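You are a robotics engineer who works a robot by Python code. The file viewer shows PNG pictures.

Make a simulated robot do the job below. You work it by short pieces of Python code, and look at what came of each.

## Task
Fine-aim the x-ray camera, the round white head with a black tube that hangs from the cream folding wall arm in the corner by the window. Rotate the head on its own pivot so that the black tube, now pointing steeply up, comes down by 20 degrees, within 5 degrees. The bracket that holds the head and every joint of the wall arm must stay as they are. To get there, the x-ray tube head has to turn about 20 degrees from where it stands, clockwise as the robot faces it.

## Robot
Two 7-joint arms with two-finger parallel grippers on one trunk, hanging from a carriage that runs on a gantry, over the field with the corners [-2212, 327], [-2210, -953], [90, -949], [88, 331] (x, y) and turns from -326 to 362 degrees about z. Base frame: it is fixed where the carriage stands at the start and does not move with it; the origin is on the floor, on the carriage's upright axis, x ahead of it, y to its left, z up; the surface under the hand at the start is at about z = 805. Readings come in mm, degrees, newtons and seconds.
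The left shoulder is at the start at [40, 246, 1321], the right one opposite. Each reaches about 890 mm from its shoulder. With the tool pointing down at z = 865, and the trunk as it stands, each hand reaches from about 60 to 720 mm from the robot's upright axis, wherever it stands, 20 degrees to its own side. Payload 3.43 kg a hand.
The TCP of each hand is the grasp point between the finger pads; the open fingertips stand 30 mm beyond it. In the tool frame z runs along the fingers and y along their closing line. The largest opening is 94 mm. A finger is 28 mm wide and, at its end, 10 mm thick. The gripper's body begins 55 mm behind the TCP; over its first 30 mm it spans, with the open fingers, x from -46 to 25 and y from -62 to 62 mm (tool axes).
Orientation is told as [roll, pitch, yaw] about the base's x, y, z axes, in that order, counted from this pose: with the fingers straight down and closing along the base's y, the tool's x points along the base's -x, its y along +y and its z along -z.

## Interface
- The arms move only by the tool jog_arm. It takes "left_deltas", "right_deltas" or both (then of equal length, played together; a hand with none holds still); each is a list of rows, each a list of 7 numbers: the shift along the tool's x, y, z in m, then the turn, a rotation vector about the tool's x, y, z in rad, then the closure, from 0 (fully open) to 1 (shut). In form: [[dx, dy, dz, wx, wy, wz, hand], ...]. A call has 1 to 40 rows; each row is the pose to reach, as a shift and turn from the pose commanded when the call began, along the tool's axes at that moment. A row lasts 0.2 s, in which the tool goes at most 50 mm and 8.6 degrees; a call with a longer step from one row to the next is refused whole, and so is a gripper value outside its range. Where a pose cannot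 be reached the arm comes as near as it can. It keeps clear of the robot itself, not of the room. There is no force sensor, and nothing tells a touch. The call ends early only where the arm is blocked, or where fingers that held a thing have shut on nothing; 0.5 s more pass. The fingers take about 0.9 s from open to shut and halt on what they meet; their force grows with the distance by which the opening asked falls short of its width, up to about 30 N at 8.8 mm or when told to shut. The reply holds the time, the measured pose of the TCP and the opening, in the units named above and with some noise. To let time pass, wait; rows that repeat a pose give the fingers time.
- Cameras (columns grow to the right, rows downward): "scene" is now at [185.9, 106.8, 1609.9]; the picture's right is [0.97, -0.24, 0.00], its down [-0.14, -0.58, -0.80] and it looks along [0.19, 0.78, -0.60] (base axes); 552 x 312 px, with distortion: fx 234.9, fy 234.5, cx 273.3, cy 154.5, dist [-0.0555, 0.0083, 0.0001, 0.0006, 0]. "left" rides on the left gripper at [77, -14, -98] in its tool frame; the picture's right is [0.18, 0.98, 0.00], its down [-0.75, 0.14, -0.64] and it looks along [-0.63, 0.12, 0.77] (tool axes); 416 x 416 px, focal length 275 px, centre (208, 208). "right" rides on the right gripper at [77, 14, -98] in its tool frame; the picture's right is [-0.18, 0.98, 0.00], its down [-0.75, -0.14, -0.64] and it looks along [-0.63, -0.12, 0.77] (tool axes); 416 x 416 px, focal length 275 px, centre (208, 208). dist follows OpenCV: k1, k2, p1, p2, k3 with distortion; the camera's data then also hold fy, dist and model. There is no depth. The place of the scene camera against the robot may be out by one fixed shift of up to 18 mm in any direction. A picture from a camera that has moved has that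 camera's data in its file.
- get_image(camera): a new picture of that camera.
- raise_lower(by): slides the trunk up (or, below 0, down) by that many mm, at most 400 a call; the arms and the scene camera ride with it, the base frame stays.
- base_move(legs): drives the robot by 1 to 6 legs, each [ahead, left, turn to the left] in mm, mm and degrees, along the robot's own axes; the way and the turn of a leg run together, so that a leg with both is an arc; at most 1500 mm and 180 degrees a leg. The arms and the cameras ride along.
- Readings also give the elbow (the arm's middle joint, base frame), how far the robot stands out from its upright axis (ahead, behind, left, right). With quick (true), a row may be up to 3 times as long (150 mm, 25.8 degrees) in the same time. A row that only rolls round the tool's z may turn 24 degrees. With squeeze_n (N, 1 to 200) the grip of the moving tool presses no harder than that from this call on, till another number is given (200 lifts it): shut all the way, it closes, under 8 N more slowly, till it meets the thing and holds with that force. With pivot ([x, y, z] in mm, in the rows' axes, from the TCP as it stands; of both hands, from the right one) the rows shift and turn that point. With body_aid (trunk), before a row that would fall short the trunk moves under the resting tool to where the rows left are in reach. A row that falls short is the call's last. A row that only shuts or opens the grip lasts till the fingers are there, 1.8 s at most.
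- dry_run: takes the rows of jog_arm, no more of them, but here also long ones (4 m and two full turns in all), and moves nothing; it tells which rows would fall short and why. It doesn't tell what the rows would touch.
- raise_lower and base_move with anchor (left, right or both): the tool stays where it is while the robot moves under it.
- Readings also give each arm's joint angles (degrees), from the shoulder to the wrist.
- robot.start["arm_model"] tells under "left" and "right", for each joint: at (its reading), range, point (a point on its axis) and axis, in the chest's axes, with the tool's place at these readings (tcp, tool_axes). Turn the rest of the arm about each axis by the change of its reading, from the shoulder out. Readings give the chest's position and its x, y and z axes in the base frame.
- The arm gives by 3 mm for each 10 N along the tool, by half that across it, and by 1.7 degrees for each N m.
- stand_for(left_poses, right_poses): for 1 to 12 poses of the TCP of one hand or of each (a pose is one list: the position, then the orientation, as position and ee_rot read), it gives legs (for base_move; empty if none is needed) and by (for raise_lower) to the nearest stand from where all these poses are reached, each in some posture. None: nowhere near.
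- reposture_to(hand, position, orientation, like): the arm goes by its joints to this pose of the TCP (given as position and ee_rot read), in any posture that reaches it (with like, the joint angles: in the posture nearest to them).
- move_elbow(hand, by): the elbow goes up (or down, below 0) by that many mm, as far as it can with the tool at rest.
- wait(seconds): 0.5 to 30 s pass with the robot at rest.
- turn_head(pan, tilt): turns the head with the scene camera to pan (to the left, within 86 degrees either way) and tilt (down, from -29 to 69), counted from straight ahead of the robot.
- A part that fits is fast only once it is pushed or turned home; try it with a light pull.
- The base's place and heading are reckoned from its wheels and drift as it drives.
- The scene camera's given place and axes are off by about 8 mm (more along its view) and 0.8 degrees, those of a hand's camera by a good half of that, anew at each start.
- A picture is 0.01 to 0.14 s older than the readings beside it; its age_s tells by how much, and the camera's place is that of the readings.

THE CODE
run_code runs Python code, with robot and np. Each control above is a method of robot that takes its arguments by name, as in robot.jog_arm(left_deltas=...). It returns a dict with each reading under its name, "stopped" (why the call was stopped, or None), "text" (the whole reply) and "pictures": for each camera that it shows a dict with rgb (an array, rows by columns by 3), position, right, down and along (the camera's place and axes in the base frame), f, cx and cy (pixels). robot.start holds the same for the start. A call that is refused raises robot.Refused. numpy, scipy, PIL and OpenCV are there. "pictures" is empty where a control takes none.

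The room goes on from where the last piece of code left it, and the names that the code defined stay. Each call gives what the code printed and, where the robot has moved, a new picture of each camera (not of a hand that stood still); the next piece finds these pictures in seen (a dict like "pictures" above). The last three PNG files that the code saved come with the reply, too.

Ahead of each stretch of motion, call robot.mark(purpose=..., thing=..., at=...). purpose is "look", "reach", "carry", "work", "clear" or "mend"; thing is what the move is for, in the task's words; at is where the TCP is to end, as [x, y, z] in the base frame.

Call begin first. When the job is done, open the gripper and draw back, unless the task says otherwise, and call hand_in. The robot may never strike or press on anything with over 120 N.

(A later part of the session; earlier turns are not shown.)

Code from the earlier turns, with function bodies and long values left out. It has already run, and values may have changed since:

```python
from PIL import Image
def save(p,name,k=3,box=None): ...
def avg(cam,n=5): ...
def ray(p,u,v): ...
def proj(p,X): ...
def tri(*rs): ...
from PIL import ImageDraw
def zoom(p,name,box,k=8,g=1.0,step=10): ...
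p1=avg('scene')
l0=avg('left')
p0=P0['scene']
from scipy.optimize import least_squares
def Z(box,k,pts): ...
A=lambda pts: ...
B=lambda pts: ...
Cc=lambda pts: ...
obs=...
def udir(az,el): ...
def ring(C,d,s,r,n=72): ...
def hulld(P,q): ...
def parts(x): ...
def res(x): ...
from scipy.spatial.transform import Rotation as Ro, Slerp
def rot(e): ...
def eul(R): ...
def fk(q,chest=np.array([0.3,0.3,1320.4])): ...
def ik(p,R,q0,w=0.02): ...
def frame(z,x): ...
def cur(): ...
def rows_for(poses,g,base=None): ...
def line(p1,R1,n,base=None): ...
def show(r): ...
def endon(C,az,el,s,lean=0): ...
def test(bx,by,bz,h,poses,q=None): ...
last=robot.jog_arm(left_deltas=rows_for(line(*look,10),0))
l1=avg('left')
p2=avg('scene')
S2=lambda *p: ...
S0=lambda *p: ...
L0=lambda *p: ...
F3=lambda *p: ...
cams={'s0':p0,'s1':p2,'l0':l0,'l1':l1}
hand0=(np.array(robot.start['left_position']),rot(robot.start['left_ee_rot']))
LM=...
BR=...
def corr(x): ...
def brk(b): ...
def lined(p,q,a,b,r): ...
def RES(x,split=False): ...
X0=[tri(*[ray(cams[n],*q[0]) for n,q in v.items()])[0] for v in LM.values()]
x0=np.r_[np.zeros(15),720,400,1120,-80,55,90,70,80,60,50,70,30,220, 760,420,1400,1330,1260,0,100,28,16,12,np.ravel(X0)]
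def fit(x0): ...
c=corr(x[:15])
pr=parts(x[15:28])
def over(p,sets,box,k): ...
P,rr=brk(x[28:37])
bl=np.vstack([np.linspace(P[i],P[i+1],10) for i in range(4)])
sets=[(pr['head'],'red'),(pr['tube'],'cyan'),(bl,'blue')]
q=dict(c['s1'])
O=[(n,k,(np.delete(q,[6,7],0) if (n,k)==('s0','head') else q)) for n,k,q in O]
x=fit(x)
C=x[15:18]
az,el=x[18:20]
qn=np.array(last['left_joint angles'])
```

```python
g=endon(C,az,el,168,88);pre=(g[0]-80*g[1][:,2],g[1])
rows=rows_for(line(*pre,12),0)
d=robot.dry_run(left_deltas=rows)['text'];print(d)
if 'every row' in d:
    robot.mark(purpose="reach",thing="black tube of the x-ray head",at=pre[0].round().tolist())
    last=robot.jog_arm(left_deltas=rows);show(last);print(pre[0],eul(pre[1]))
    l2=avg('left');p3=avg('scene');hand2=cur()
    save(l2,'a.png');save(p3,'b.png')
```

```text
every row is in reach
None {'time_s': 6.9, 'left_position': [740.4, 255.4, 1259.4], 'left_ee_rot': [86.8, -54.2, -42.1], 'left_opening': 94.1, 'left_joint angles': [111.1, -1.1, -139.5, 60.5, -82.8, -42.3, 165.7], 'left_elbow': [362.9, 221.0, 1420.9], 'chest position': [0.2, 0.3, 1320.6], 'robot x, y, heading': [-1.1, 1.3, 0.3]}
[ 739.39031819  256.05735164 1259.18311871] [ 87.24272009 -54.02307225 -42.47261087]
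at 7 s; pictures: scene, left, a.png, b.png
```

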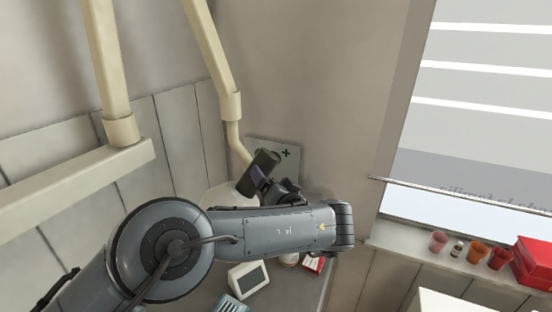

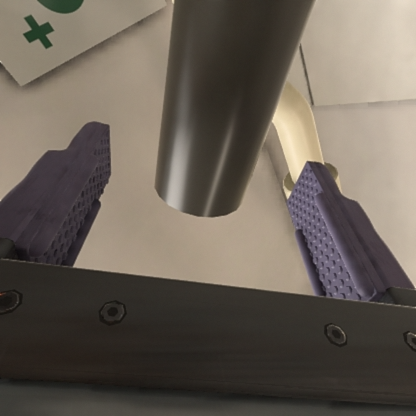

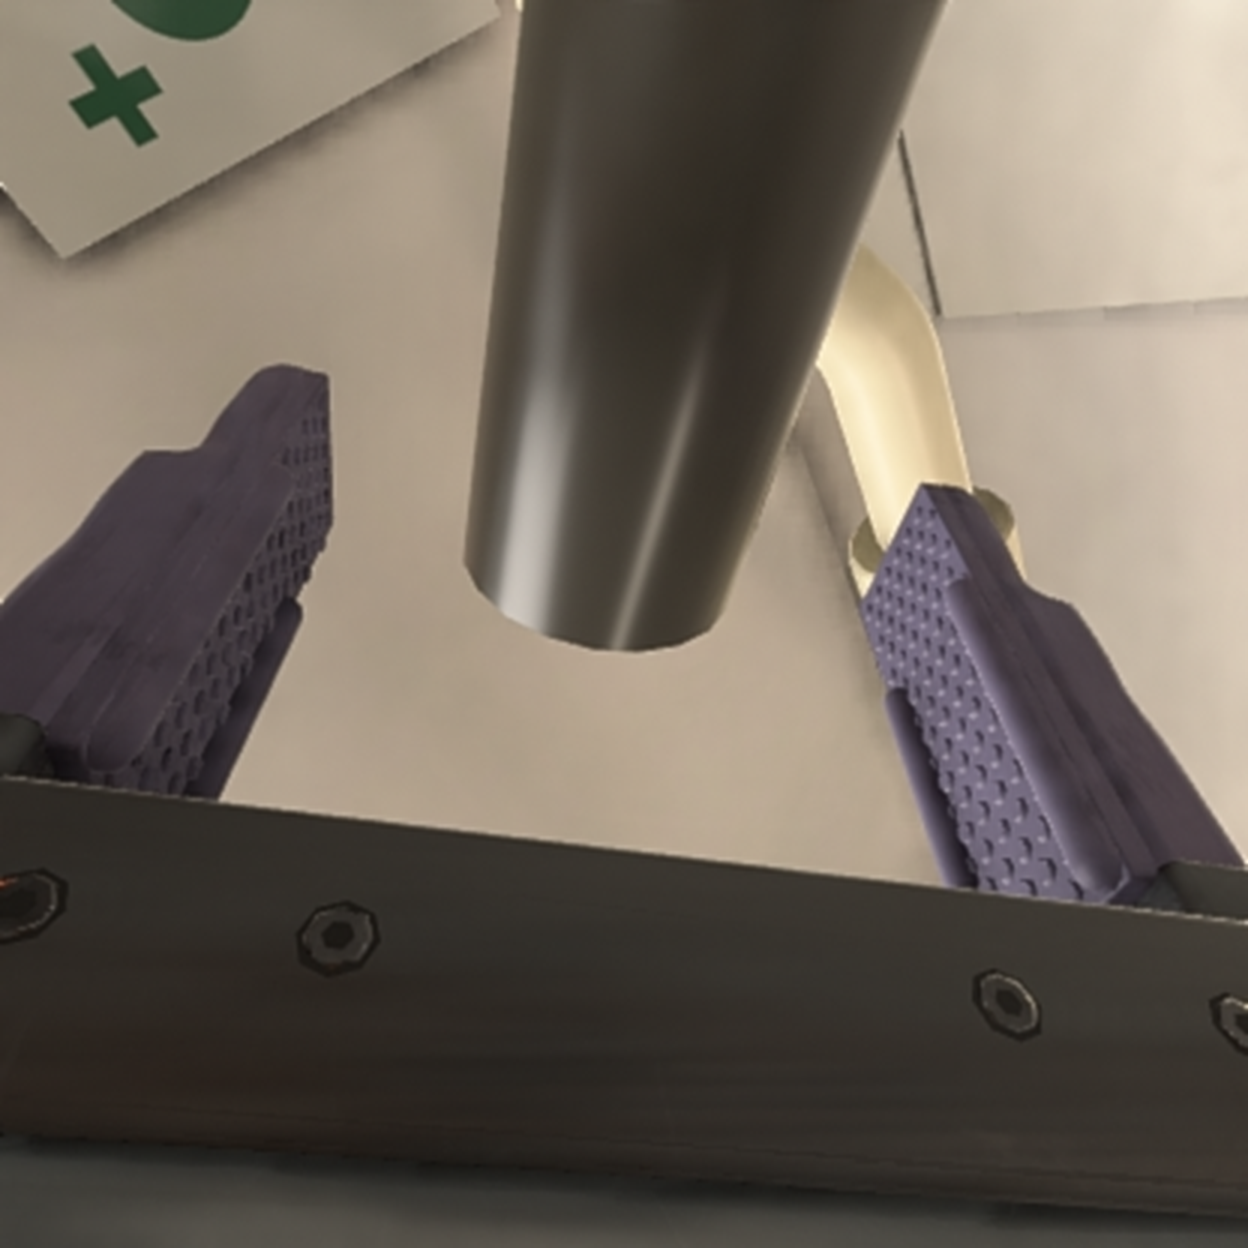

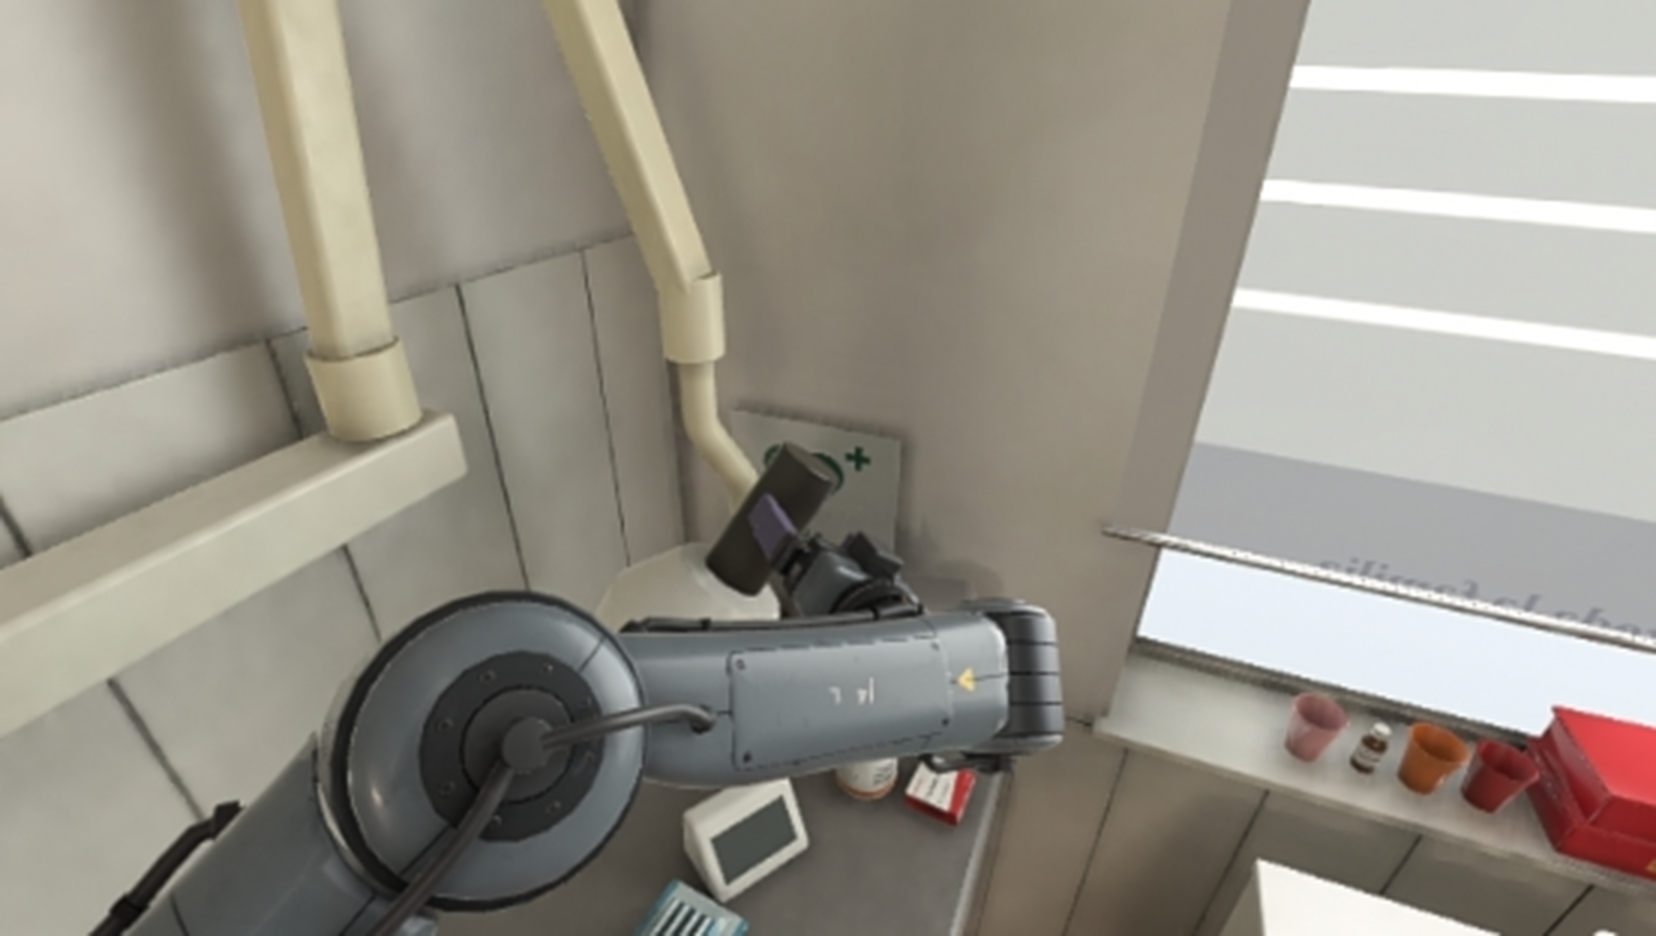

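```python
cams['l2']=l2
LM['signTR']['l2']=F3((65,259));LM['signTL']['l2']=F3((500,14))
LM['cross']=dict(s1=S2((486,437)),l2=F3((116,95)))
LM['tile']=dict(s1=F3((582,250)),l2=F3((939,318)))
O+=[('l2','tube',F3((521,10),(501,200),(481,400),(465,555),(944,10),(868,220),(795,420),(728,605),(500,611),(545,637),(600,650),(660,650),(705,632)))]
BR+=[('l2',1,F3((845,430),(880,540),(945,370),(968,480))),('l2',0,F3((851,560),(859,590),(1016,530),(1024,575))),('l2',2,F3((870,249),(900,280)))]
c=corr(x[:15])
for k in('cross','tile'):print(k,tri(*[ray(c[n],*q[0]) for n,q in LM[k].items()]))
print('alt tile',tri(ray(c['s1'],*F3((458,284))[0]),ray(c['l2'],*F3((939,318))[0])))
pr=parts(x[15:28]);print(hulld(proj(c['l2'],pr['tube']),O[-1][2]).round(1))
x=np.r_[x,np.ravel([tri(*[ray(c[n],*q[0]) for n,q in LM[k].items()])[0] for k in('cross','tile')])]
RES0=RES
def intool(x,h):
    C=x[15:18];d=udir(*x[18:20]);print('tube pt in tool',(h[1].T@(C+168*d-h[0])).round(1),'dir',(h[1].T@d).round(3))
x=fit(x);intool(x,hand2)
def RES(x,split=False):
    o=RES0(x,1);o['fing']=o['fing']*.01
    return o if split else np.concatenate(list(o.values()))
xb=fit(x);intool(xb,hand2);print(RES0(xb,1)['fing'].round(1)*2)
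RES=RES0
```

```text
cross (array([1129.5,  356.5, 1135.9]), [np.float64(1.2), np.float64(1.2)])
tile (array([ 975.8,  685. , 1442.3]), [np.float64(0.6), np.float64(0.6)])
alt tile (array([ 910.4,  725.3, 1429.1]), [np.float64(78.1), np.float64(78.1)])
[-2.1 -1.4 -1.  -0.3  3.7  2.5  1.2  0.2 -0.1  0.2 -0.2 -0.  -0.4]
[ 0.4  3.7 -8.  -0.3  0.6 -0.2 -1.  -5.5 10.6 -0.5  0.3 -0.6 -2.5 -3.2 -3.9] 
 +- [2.1 4.3 3.  0.1 0.1 0.1 0.4 0.5 0.7 0.1 0.1 0.1 2.6 2.  5.1]
[ 724.7  382.7 1122.9  -44.6   53.6   99.4   69.3   93.4   63.7   62.5   71.8   32.9  213.3] 
 +- [1.4 1.4 2.2 0.5 0.2 0.7 2.9 0.9 2.7 2.7 2.7 0.2 2.7]
[ 820.2  421.1 1387.8 1308.4 1226.8  -35.8   47.1   29.4   17.3   13.1] 
 +- [0.8 0.8 2.  1.4 2.4 4.4 2.3 0.3 0.2 0.3]
prior 0.71 1.6
lm 0.28 1.3
shape 0.39 2.2
br 0.32 1.0
fing 0.23 0.4
tube pt in tool [-0.5  1.6 79.5] dir [-1.    -0.011 -0.026]
[ 0.5  2.9 -7.6 -0.4  0.5 -0.2  1.  -6.3  8.5 -0.4  0.3 -0.6 -5.8 -3.1 -3. ] 
 +- [2.4 4.2 3.  0.1 0.2 0.1 2.2 2.  2.1 0.2 0.1 0.2 4.8 3.  5. ]
[ 722.9  384.6 1122.   -44.6   53.6   99.7   69.6   93.8   63.9   62.6   72.1   33.1  213.9] 
 +- [2.1 2.6 3.2 0.5 0.2 0.9 3.  1.  2.7 2.7 2.7 0.2 2.8]
[ 818.3  423.  1387.3 1307.4 1226.2  -35.2   47.5   29.5   17.4   13.8] 
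 +- [ 1.9  2.3  2.5  2.4  3.2  4.4  2.4  0.4  0.2 32.9]
prior 0.67 1.3
lm 0.27 1.1
shape 0.4 2.1
br 0.32 1.0
fing 0.01 0.0
tube pt in tool [ 1.8  3.1 79.8] dir [-1.    -0.012 -0.025]
[-5.6  1.4 -5.6  2.8 -2.   2.4 -1.6  3.4  1.6  0.6  0.8  0.6]
at 7 s; pictures: none, as the robot has not moved
```

```python
C=x[15:18].copy();az,el=x[18:20];xref=x.copy()
g=endon(C,az,el,168,88)
rows=rows_for(line(*g,7,base=pre),[0,0,0,0,.06,.12,.15],base=pre)
d=robot.dry_run(left_deltas=rows)['text'];print(d)
robot.mark(purpose="reach",thing="black tube of the x-ray head",at=g[0].round().tolist())
last=robot.jog_arm(left_deltas=rows);show(last);print(g[0],eul(g[1]))
l3=avg('left');p4=avg('scene');hand3=cur();intool(x,hand3)
def fix(p,n): 
    cams[n]=p; return corr(xref[:15])[n]
pr=parts(x[15:28])
over(fix(l3,'l3'),[(np.vstack([ring(C,udir(az,el),s,x[26]) for s in(154,182,x[27])]),'cyan')],(0,0,416,416),3).save('a.png');zoom(p4,'b.png',(90,0,345,260),4,.8,50)
```

```text
every row is in reach
None {'time_s': 8.7, 'left_position': [795.1, 310.8, 1257.0], 'left_ee_rot': [86.9, -53.6, -41.2], 'left_opening': 79.8, 'left_joint angles': [103.1, 6.8, -127.2, 45.2, -65.7, -54.0, 137.7], 'left_elbow': [375.4, 263.2, 1379.0], 'chest position': [0.2, 0.2, 1320.8], 'robot x, y, heading': [-1.1, 1.3, 0.3]}
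[ 795.57964713  312.66537038 1258.14264485] [ 87.28997953 -53.55127554 -41.28048092]
tube pt in tool [-0.4  1.5  1.6] dir [-0.999 -0.001 -0.036]
at 9 s; pictures: scene, left, a.png, b.png
```

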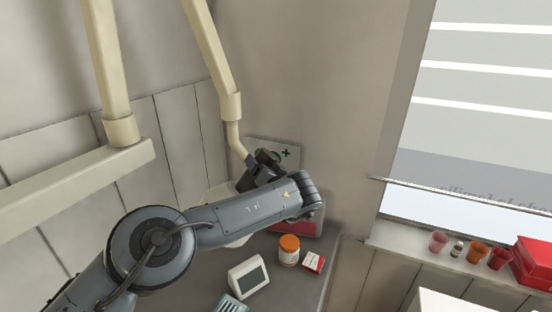

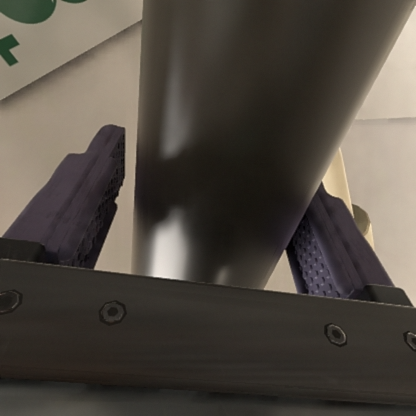

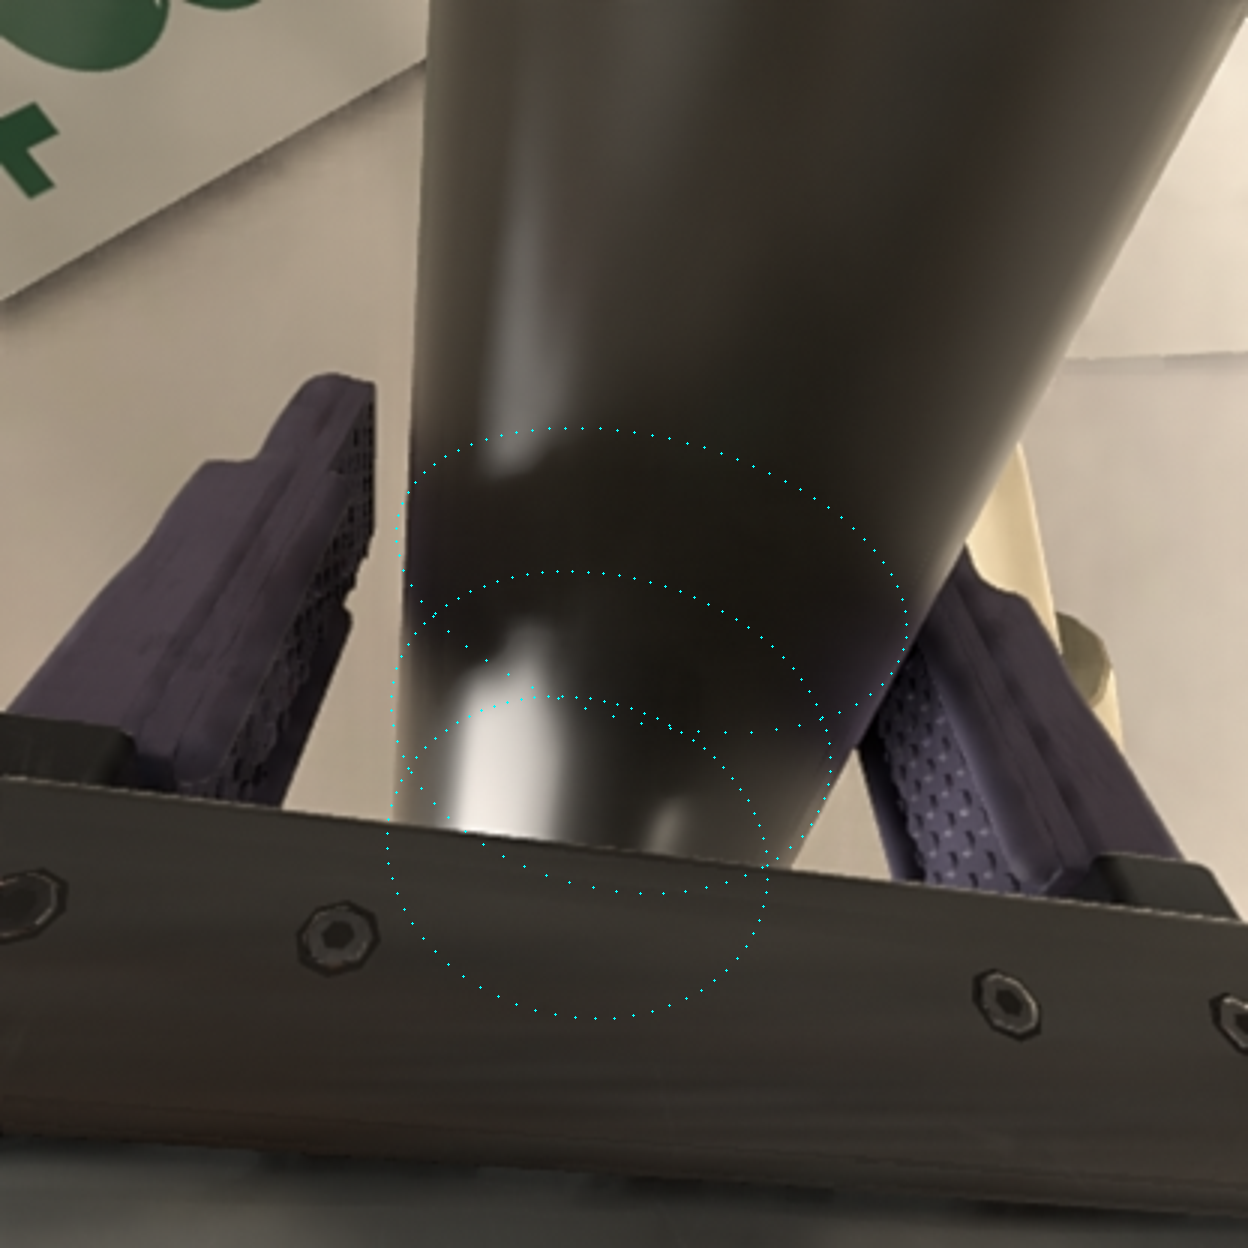

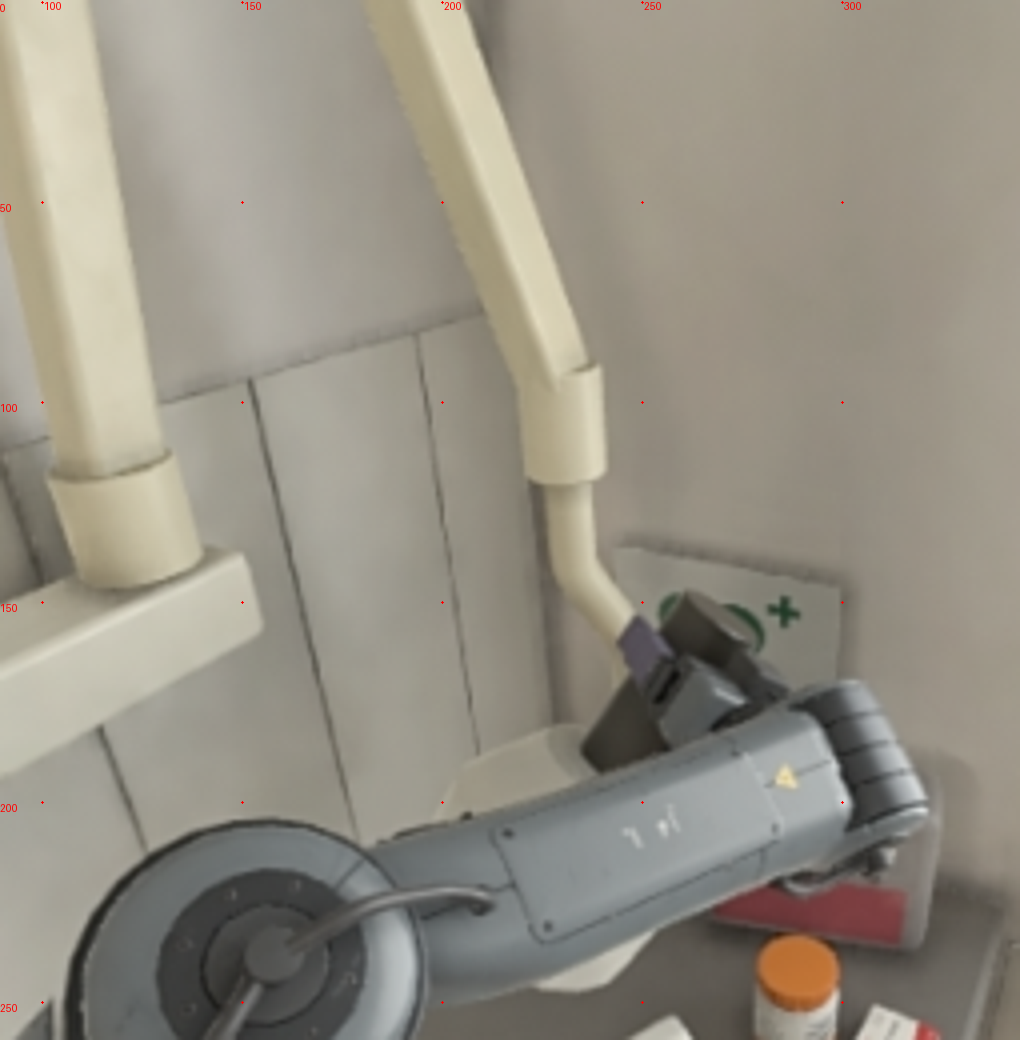

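```python
from scipy import ndimage as ni
def shift(a,b,box):
    Aa=ni.gaussian_filter(a['rgb'].astype(float),(.8,.8,0));Bb=ni.gaussian_filter(b['rgb'].astype(float),(.8,.8,0))
    v,u=np.mgrid[box[1]:box[3],box[0]:box[2]]
    def e(t): return np.concatenate([(ni.map_coordinates(Bb[...,k],[v+t[1],u+t[0]],order=1)*t[2+k]-Aa[v,u,k]).ravel() for k in range(3)])
    f=least_squares(e,[.01,.01,1,1,1],loss='soft_l1',f_scale=3);return f.x[:2].round(2)
BOX=dict(swivel=(215,86,244,124),bend=(223,126,241,150),scissor=(185,5,232,70),post=(99,108,158,150),sill=(425,228,515,272))
def chk(p): print({k:shift(p3,p,b).tolist() for k,b in BOX.items()})
chk(p4)
robot.mark(purpose="reach",thing="black tube of the x-ray head",at=g[0].round().tolist())
last=robot.jog_arm(left_deltas=[[0,.0025,0,0,0,0,.22],[0,.0025,0,0,0,0,.3],[0,.0025,0,0,0,0,1]]);show(last)
l4=avg('left');p5=avg('scene');hand4=cur();intool(x,hand4);chk(p5);print('tube',shift(p4,p5,(228,176,246,190)))
```

```text
{'swivel': [0.01, 0.11], 'bend': [-0.02, -0.02], 'scissor': [0.0, 0.14], 'post': [-0.03, 0.12], 'sill': [-0.08, 0.02]}
None {'time_s': 9.9, 'left_position': [793.2, 312.9, 1258.7], 'left_ee_rot': [87.0, -53.5, -41.1], 'left_opening': 70.8, 'left_joint angles': [103.0, 8.1, -124.9, 46.4, -65.8, -56.1, 136.4], 'left_elbow': [376.3, 269.8, 1380.6], 'chest position': [0.1, 0.5, 1320.5], 'robot x, y, heading': [-1.1, 1.3, 0.3]}
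tube pt in tool [-0.7 -1.8  1.5] dir [-0.999  0.001 -0.037]
{'swivel': [0.13, 0.03], 'bend': [0.05, -0.29], 'scissor': [0.02, -0.19], 'post': [0.09, 0.07], 'sill': [0.08, -0.02]}
tube [ 0.03 -0.05]
at 10 s; pictures: scene, left
```

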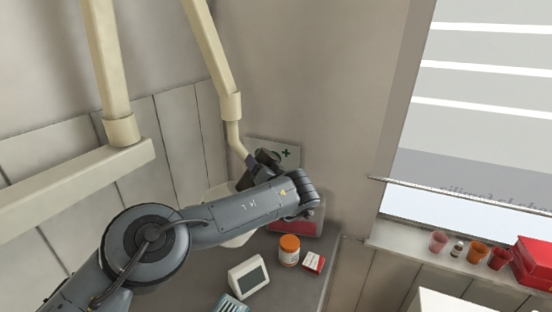

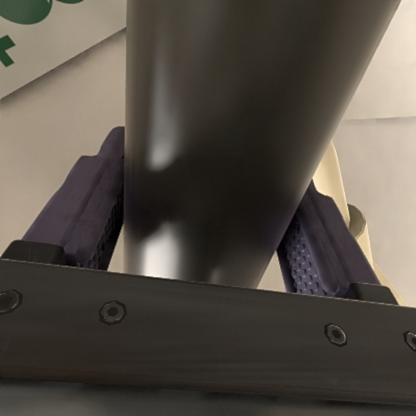

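```python
ax=udir(az+90,0);G=(g[0]+g[1]@[0,2.5,0],g[1])
def arc(t,P=None,ax=ax):
    P=C if P is None else P;Q=Ro.from_rotvec(ax*np.radians(t)).as_matrix();return P+Q@(G[0]-P),Q@G[1]
print(robot.dry_run(left_deltas=rows_for([arc(t) for t in range(2,25,2)],1,base=G))['text'], arc(20)[0])
robot.mark(purpose="work",thing="x-ray tube head",at=arc(6)[0].round().tolist())
last=robot.jog_arm(left_deltas=rows_for([arc(t) for t in(.5,1.5,2.8,4.2,5.3,6)],1,base=G));show(last);cmd=arc(6)
def err(): 
    h=cur();print('lag in tool',(h[1].T@(h[0]-cmd[0])).round(1),np.degrees(Ro.from_matrix(cmd[1].T@h[1]).as_rotvec()).round(2))
err()
l5=avg('left');p6=avg('scene');hand5=cur();chk(p6)
def pair(a,b,box,k,name):
    ga=np.array(Image.fromarray(a['rgb']).convert('L'));gb=np.array(Image.fromarray(b['rgb']).convert('L'))
    save({'rgb':np.dstack([ga,gb,gb])},name,k,box)
pair(p5,p6,(90,0,345,260),4,'a.png');pair(l4,l5,None,2,'b.png')
```

```text
every row is in reach [ 823.2202933   285.362131   1217.97161275]
None {'time_s': 11.4, 'left_position': [795.2, 301.8, 1252.6], 'left_ee_rot': [90.1, -50.1, -42.3], 'left_opening': 70.8, 'left_joint angles': [99.9, 5.6, -122.4, 41.1, -64.5, -59.7, 130.2], 'left_elbow': [375.8, 252.1, 1362.4], 'chest position': [-2.2, -0.2, 1321.4], 'robot x, y, heading': [-1.2, 1.3, 0.3]}
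lag in tool [-0.   6.1 -7.8] [-1.82 -0.45 -2.53]
{'swivel': [0.49, -0.57], 'bend': [0.46, -0.44], 'scissor': [0.08, -1.38], 'post': [0.79, -0.4], 'sill': [0.18, -0.86]}
at 11 s; pictures: scene, left, a.png, b.png
```

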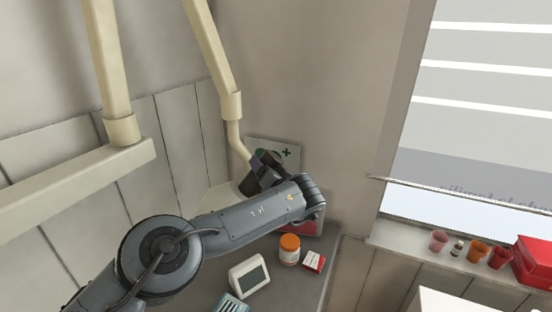

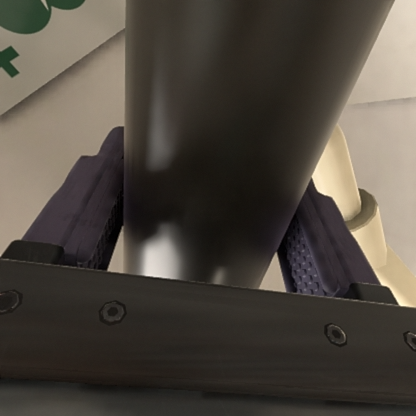

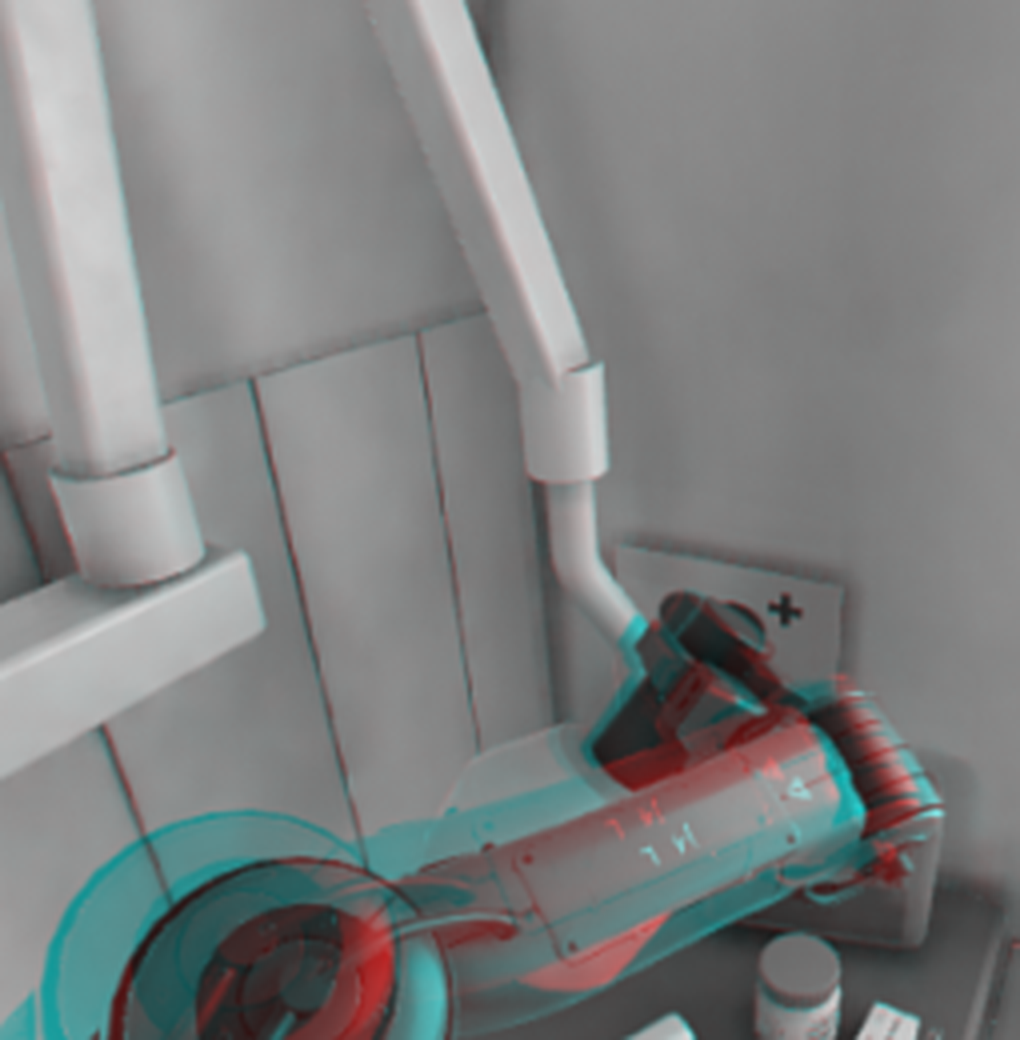

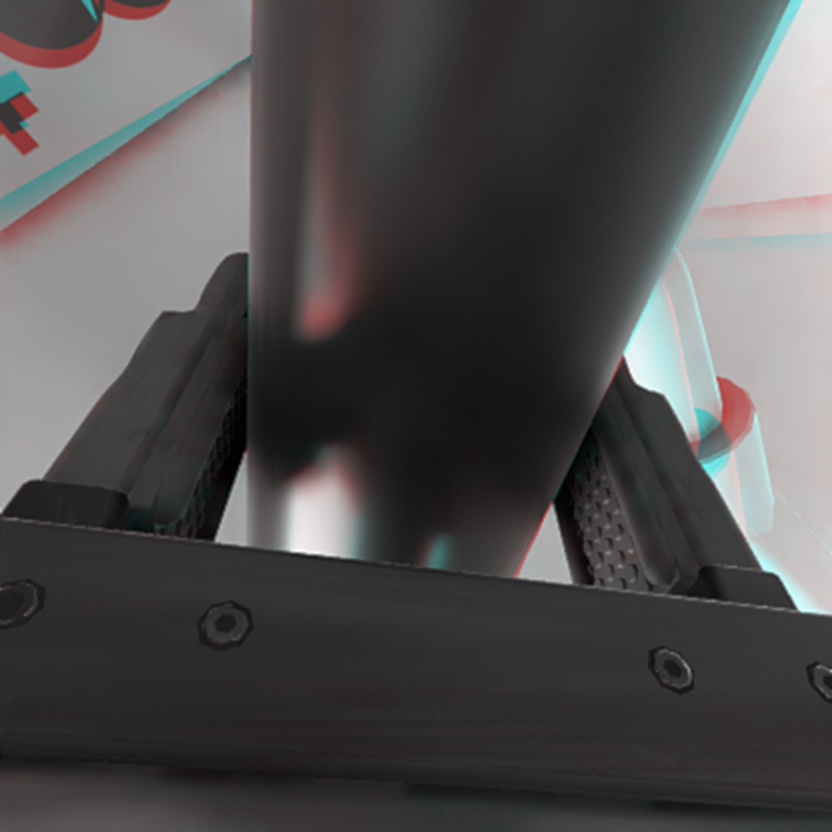

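```python
def edges(p,rowsL,rowsR):
    gI=p['rgb'].astype(float).mean(2);out=[]
    for v in rowsL:
        d=-np.gradient(ni.gaussian_filter1d(gI[v],.8));u=115+np.argmax(d[115:150]);out.append((u+(d[u-1]-d[u+1])/(2*(d[u-1]-2*d[u]+d[u+1])),v))
    for v in rowsR:
        u0=int(398-v*.48);d=np.gradient(ni.gaussian_filter1d(gI[v],.8));u=u0-12+np.argmax(d[u0-12:min(u0+20,414)]);out.append((u+(d[u-1]-d[u+1])/(2*(d[u-1]-2*d[u]+d[u+1])),v))
    return np.array(out)
def tubefit(p,n,d0):
    q=edges(p,[5,15,50,65,80,95,110,245,255,265],[20,35,50,70,85,110,262,270,278,284]);cc=fix(p,n)
    F=frame(d0,[1,0,0])
    def pts(t): return C+F@[t[0],t[1],0],C+F@[t[2],t[3],168]
    f=least_squares(lambda t:lined(cc,q,pts(t)[1],pts(t)[0],32.6),np.zeros(4)+.1,loss='soft_l1');a,b=pts(f.x);d=(b-a)/np.linalg.norm(b-a)
    print(n,'at C',(a-C).round(1),'grip',b.round(1),'az,el',np.degrees([np.arctan2(d[1],d[0]),np.arcsin(d[2])]).round(1),'rms',np.sqrt(np.mean(f.fun**2)).round(2));return a,b,d
d0=udir(az,el)
t3=tubefit(l3,'l3',d0);t4=tubefit(l4,'l4',d0);t5=tubefit(l5,'l5',d0)
for nm,r0,r1 in(('tcp',hand4[0]-C,hand5[0]-C),('grip',t4[1]-C,t5[1]-C),('dir',t4[2],t5[2])):
    dd=r1/np.linalg.norm(r1)-r0/np.linalg.norm(r0);a=np.cross([0,0,1],dd);a/=np.linalg.norm(a)
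    print(nm,np.linalg.norm(r0).round(1),np.linalg.norm(r1).round(1),'axis az',np.degrees(np.arctan2(a[1],a[0])).round(1),'angle',np.degrees(np.linalg.norm(dd)/np.linalg.norm(np.cross(a,d0))).round(1))
w=np.degrees(Ro.from_matrix(hand5[1]@hand4[1].T).as_rotvec());print('hand rot',w.round(2),'roll about tube',w@d0)
print('head outline',shift(p5,p6,(200,178,230,198)),'tile',shift(p5,p6,(145,75,205,105)),'cross',shift(p5,p6,(280,140,304,158)),'swivel',shift(p5,p6,BOX['swivel']))
P,rr=brk(xref[28:37]);sw=[(np.vstack([ring(P[1],np.array([1e-6,0,1.]),s,r_) for s,r_ in((0,rr[0]),(40,rr[0]),(-40,rr[1]),(-75,rr[1]))]),'blue')]
im=Image.new('RGB',(1200,1000));im.paste(over(fix(l4,'l4'),sw,(296,100,416,300),5),(0,0));im.paste(over(fix(l5,'l5'),sw,(296,100,416,300),5),(600,0));im.save('a.png')
```

```text
l3 at C [0.  1.4 0.7] grip [ 795.3  313.3 1258.6] az,el [-45.1  53.5] rms 0.14
l4 at C [0.7 0.8 0. ] grip [ 795.7  312.8 1258.2] az,el [-45.1  53.6] rms 0.08
l5 at C [ 1.8  0.6 -0.6] grip [ 798.2  303.2 1251.9] az,el [-48.1  50.3] rms 0.09
tcp 167.4 168.4 axis az 8.5 angle 4.7
grip 168.0 168.4 axis az 13.8 angle 4.2
dir 1.0 1.0 axis az 7.9 angle 4.0
hand rot [3.69 1.26 1.24] roll about tube 2.0281328180873315
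head outline [ 0.39 -0.46] tile [ 0.38 -0.46] cross [ 0.2  -0.44] swivel [ 0.35 -0.6 ]
at 11 s; pictures: a.png
```

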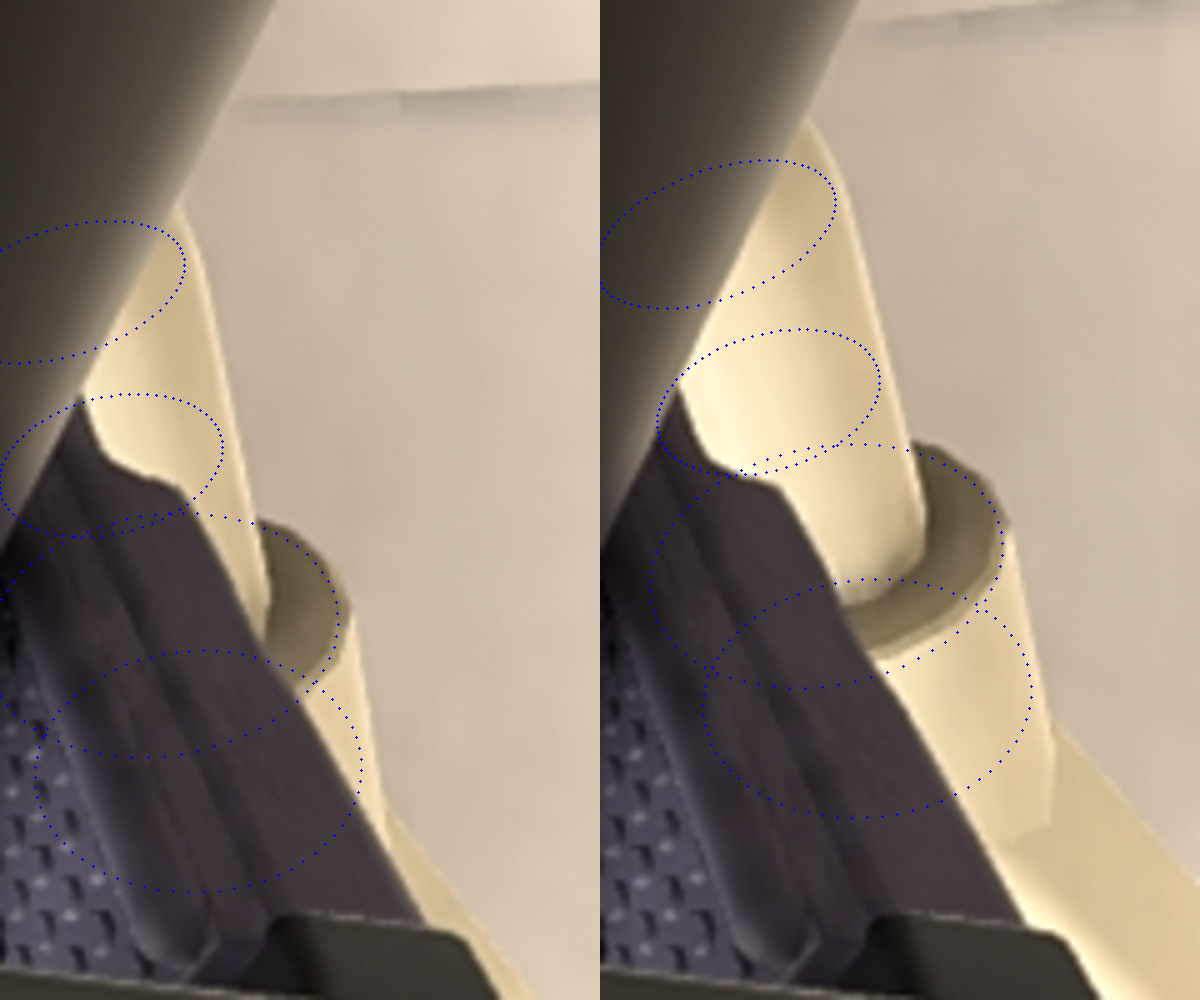

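```python
a2=udir(6,0)
def arc2(t):
    Q=Ro.from_rotvec(a2*np.radians(t)).as_matrix();return C+Q@(hand5[0]-C),Q@hand5[1]
ts=[.4,1.3,2.8,4.6,6.6,8.6,10.6,12.6,14.4,15.9,16.9,17.4]
ps=[arc2(t) for t in ts]
ps[0]=(ps[0][0]+.4*(cmd[0]-hand5[0]),Ro.from_rotvec(.4*Ro.from_matrix(cmd[1]@hand5[1].T).as_rotvec()).as_matrix()@ps[0][1])
rows=rows_for(ps,1,base=cmd)
back=(ps[-1][0]-110*ps[-1][1][:,2],ps[-1][1])
d=robot.dry_run(left_deltas=rows)['text'];print(d,'|',robot.dry_run(left_deltas=rows_for(ps+[back],1,base=cmd))['text'])
if 'every row' in d:
    robot.mark(purpose="work",thing="x-ray tube head",at=ps[-1][0].round().tolist())
    last=robot.jog_arm(left_deltas=rows);show(last);cmd=ps[-1];err()
    l6=avg('left');p7=avg('scene');hand6=cur();chk(p7)
    t6=tubefit(l6,'l6',Ro.from_rotvec(a2*np.radians(21)).apply(d0))
    def ang(u,v,a=a2):
        u=u-a*(u@a);v=v-a*(v@a);return np.degrees(np.arctan2(np.cross(u,v)@a,u@v)).round(1)
    print('turn: dir',ang(t3[2],t6[2]),'grip',ang(t3[1]-C,t6[1]-C),'tcp',ang(hand4[0]-C,hand6[0]-C))
    pair(p2,p7,(90,0,345,260),4,'a.png')
```

```text
every row is in reach | every row is in reach
None {'time_s': 14.0, 'left_position': [797.2, 265.0, 1223.6], 'left_ee_rot': [105.1, -37.8, -52.5], 'left_opening': 70.8, 'left_joint angles': [92.4, -1.2, -127.5, 33.1, -59.5, -69.4, 120.3], 'left_elbow': [375.5, 213.6, 1317.0], 'chest position': [-0.6, 0.4, 1320.5], 'robot x, y, heading': [-1.1, 1.3, 0.3]}
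lag in tool [-2.6  2.7 -2. ] [-0.53  0.15 -1.74]
{'swivel': [0.13, -0.54], 'bend': [0.14, -0.16], 'scissor': [-0.0, -0.78], 'post': [0.28, -0.46], 'sill': [-0.0, -0.57]}
l6 at C [ 1.6 -2.8 -4.5] grip [ 798.1  266.8 1219.9] az,el [-57.6  37.1] rms 0.07
turn: dir 19.9 grip 22.4 tcp 21.6
at 14 s; pictures: scene, left, a.png
```

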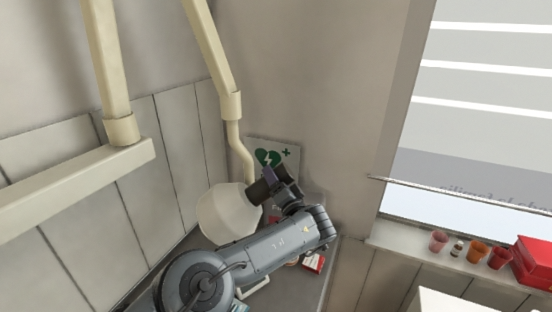

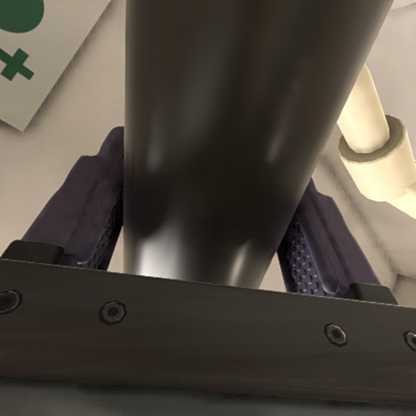

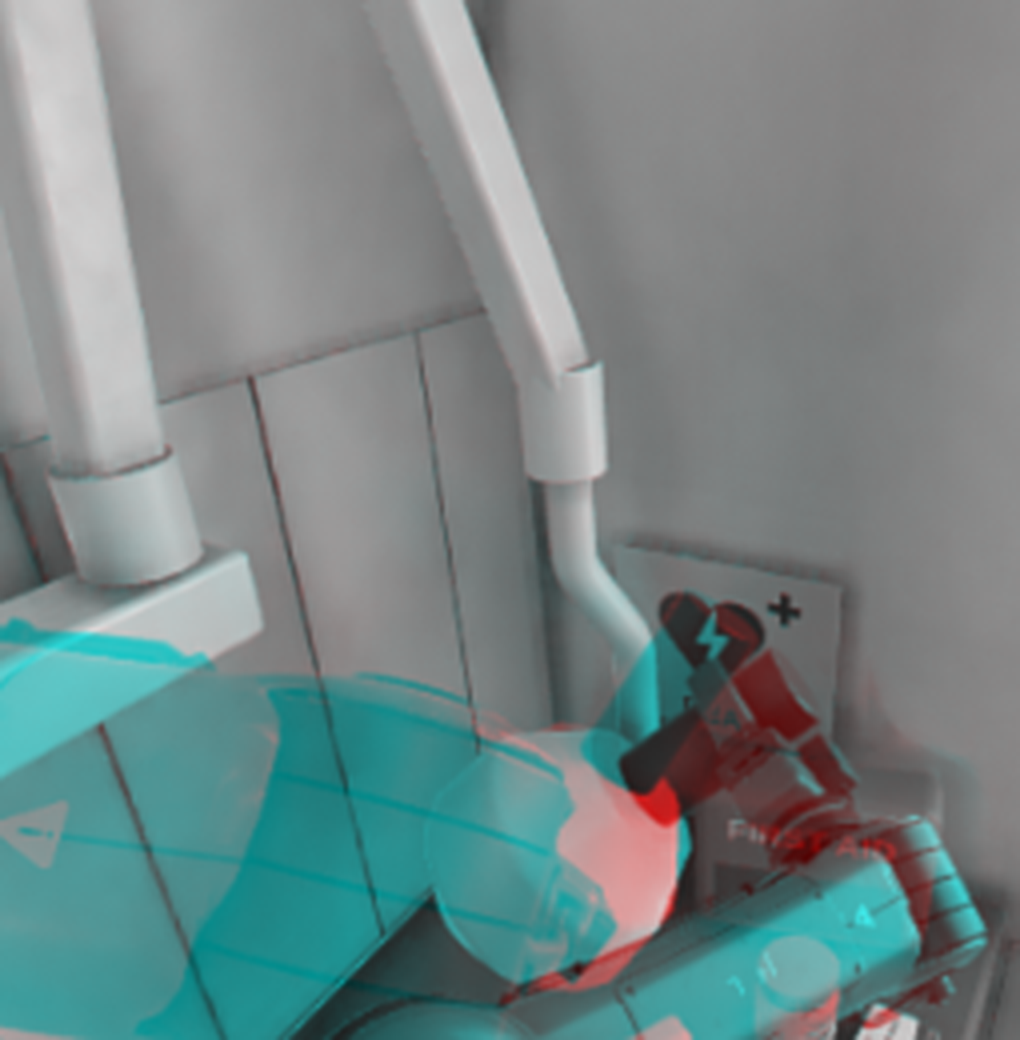

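```python
Pv=C-15*d0
def arc3(t):
    Q=Ro.from_rotvec(a2*np.radians(t)).as_matrix();return Pv+Q@(cmd0[0]-Pv),Q@cmd0[1]
cmd0=cmd
robot.mark(purpose="work",thing="x-ray tube head",at=arc3(1.5)[0].round().tolist())
last=robot.jog_arm(left_deltas=rows_for([arc3(.75),arc3(1.5)],1,base=cmd));cmd=arc3(1.5);show(last);err()
l7=avg('left',3);t7=tubefit(l7,'l7',t6[2]);print('turn',ang(t3[2],t7[2]))
rows=[[0,0,0,0,0,0,0]]+[[0,0,-z/1000,0,0,0,0] for z in(6,20,42,66,86,100,105)]
d=robot.dry_run(left_deltas=rows)['text'];print(d)
if 'every row' in d and 19<ang(t3[2],t7[2])<23.5:
    robot.mark(purpose="clear",thing="x-ray tube head",at=(cmd[0]-105*cmd[1][:,2]).round().tolist())
    last=robot.jog_arm(left_deltas=rows);show(last)
    l8=avg('left');p8=avg('scene');chk(p8);save(l8,'a.png');zoom(p8,'b.png',(180,80,320,260),6,.75);pair(p2,p8,(90,0,345,260),4,'c.png')
```

```text
None {'time_s': 14.9, 'left_position': [796.7, 262.4, 1217.3], 'left_ee_rot': [106.4, -36.4, -53.3], 'left_opening': 70.8, 'left_joint angles': [91.6, -0.4, -125.9, 33.9, -56.6, -72.7, 116.3], 'left_elbow': [379.5, 218.5, 1310.0], 'chest position': [-0.4, 0.4, 1320.5], 'robot x, y, heading': [-1.1, 1.3, 0.3]}
lag in tool [-0.3  1.1 -3. ] [-0.73 -0.04 -1.68]
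l7 at C [ 0.8 -3.2 -4.2] grip [ 797.4  263.4 1216.6] az,el [-58.2  35.6] rms 0.07
turn 21.5
every row is in reach
None {'time_s': 17.2, 'left_position': [728.8, 189.2, 1193.1], 'left_ee_rot': [104.8, -35.1, -52.3], 'left_opening': 93.8, 'left_joint angles': [83.1, 4.2, -95.5, 49.2, -74.2, -103.4, 119.1], 'left_elbow': [377.4, 241.2, 1277.7], 'chest position': [-0.1, -0.5, 1320.3], 'robot x, y, heading': [-1.1, 1.3, 0.3]}
{'swivel': [0.01, -0.01], 'bend': [-0.08, 0.42], 'scissor': [-0.01, -0.05], 'post': [0.05, -0.03], 'sill': [0.0, -0.03]}
at 17 s; pictures: scene, left, a.png, b.png, c.png
```

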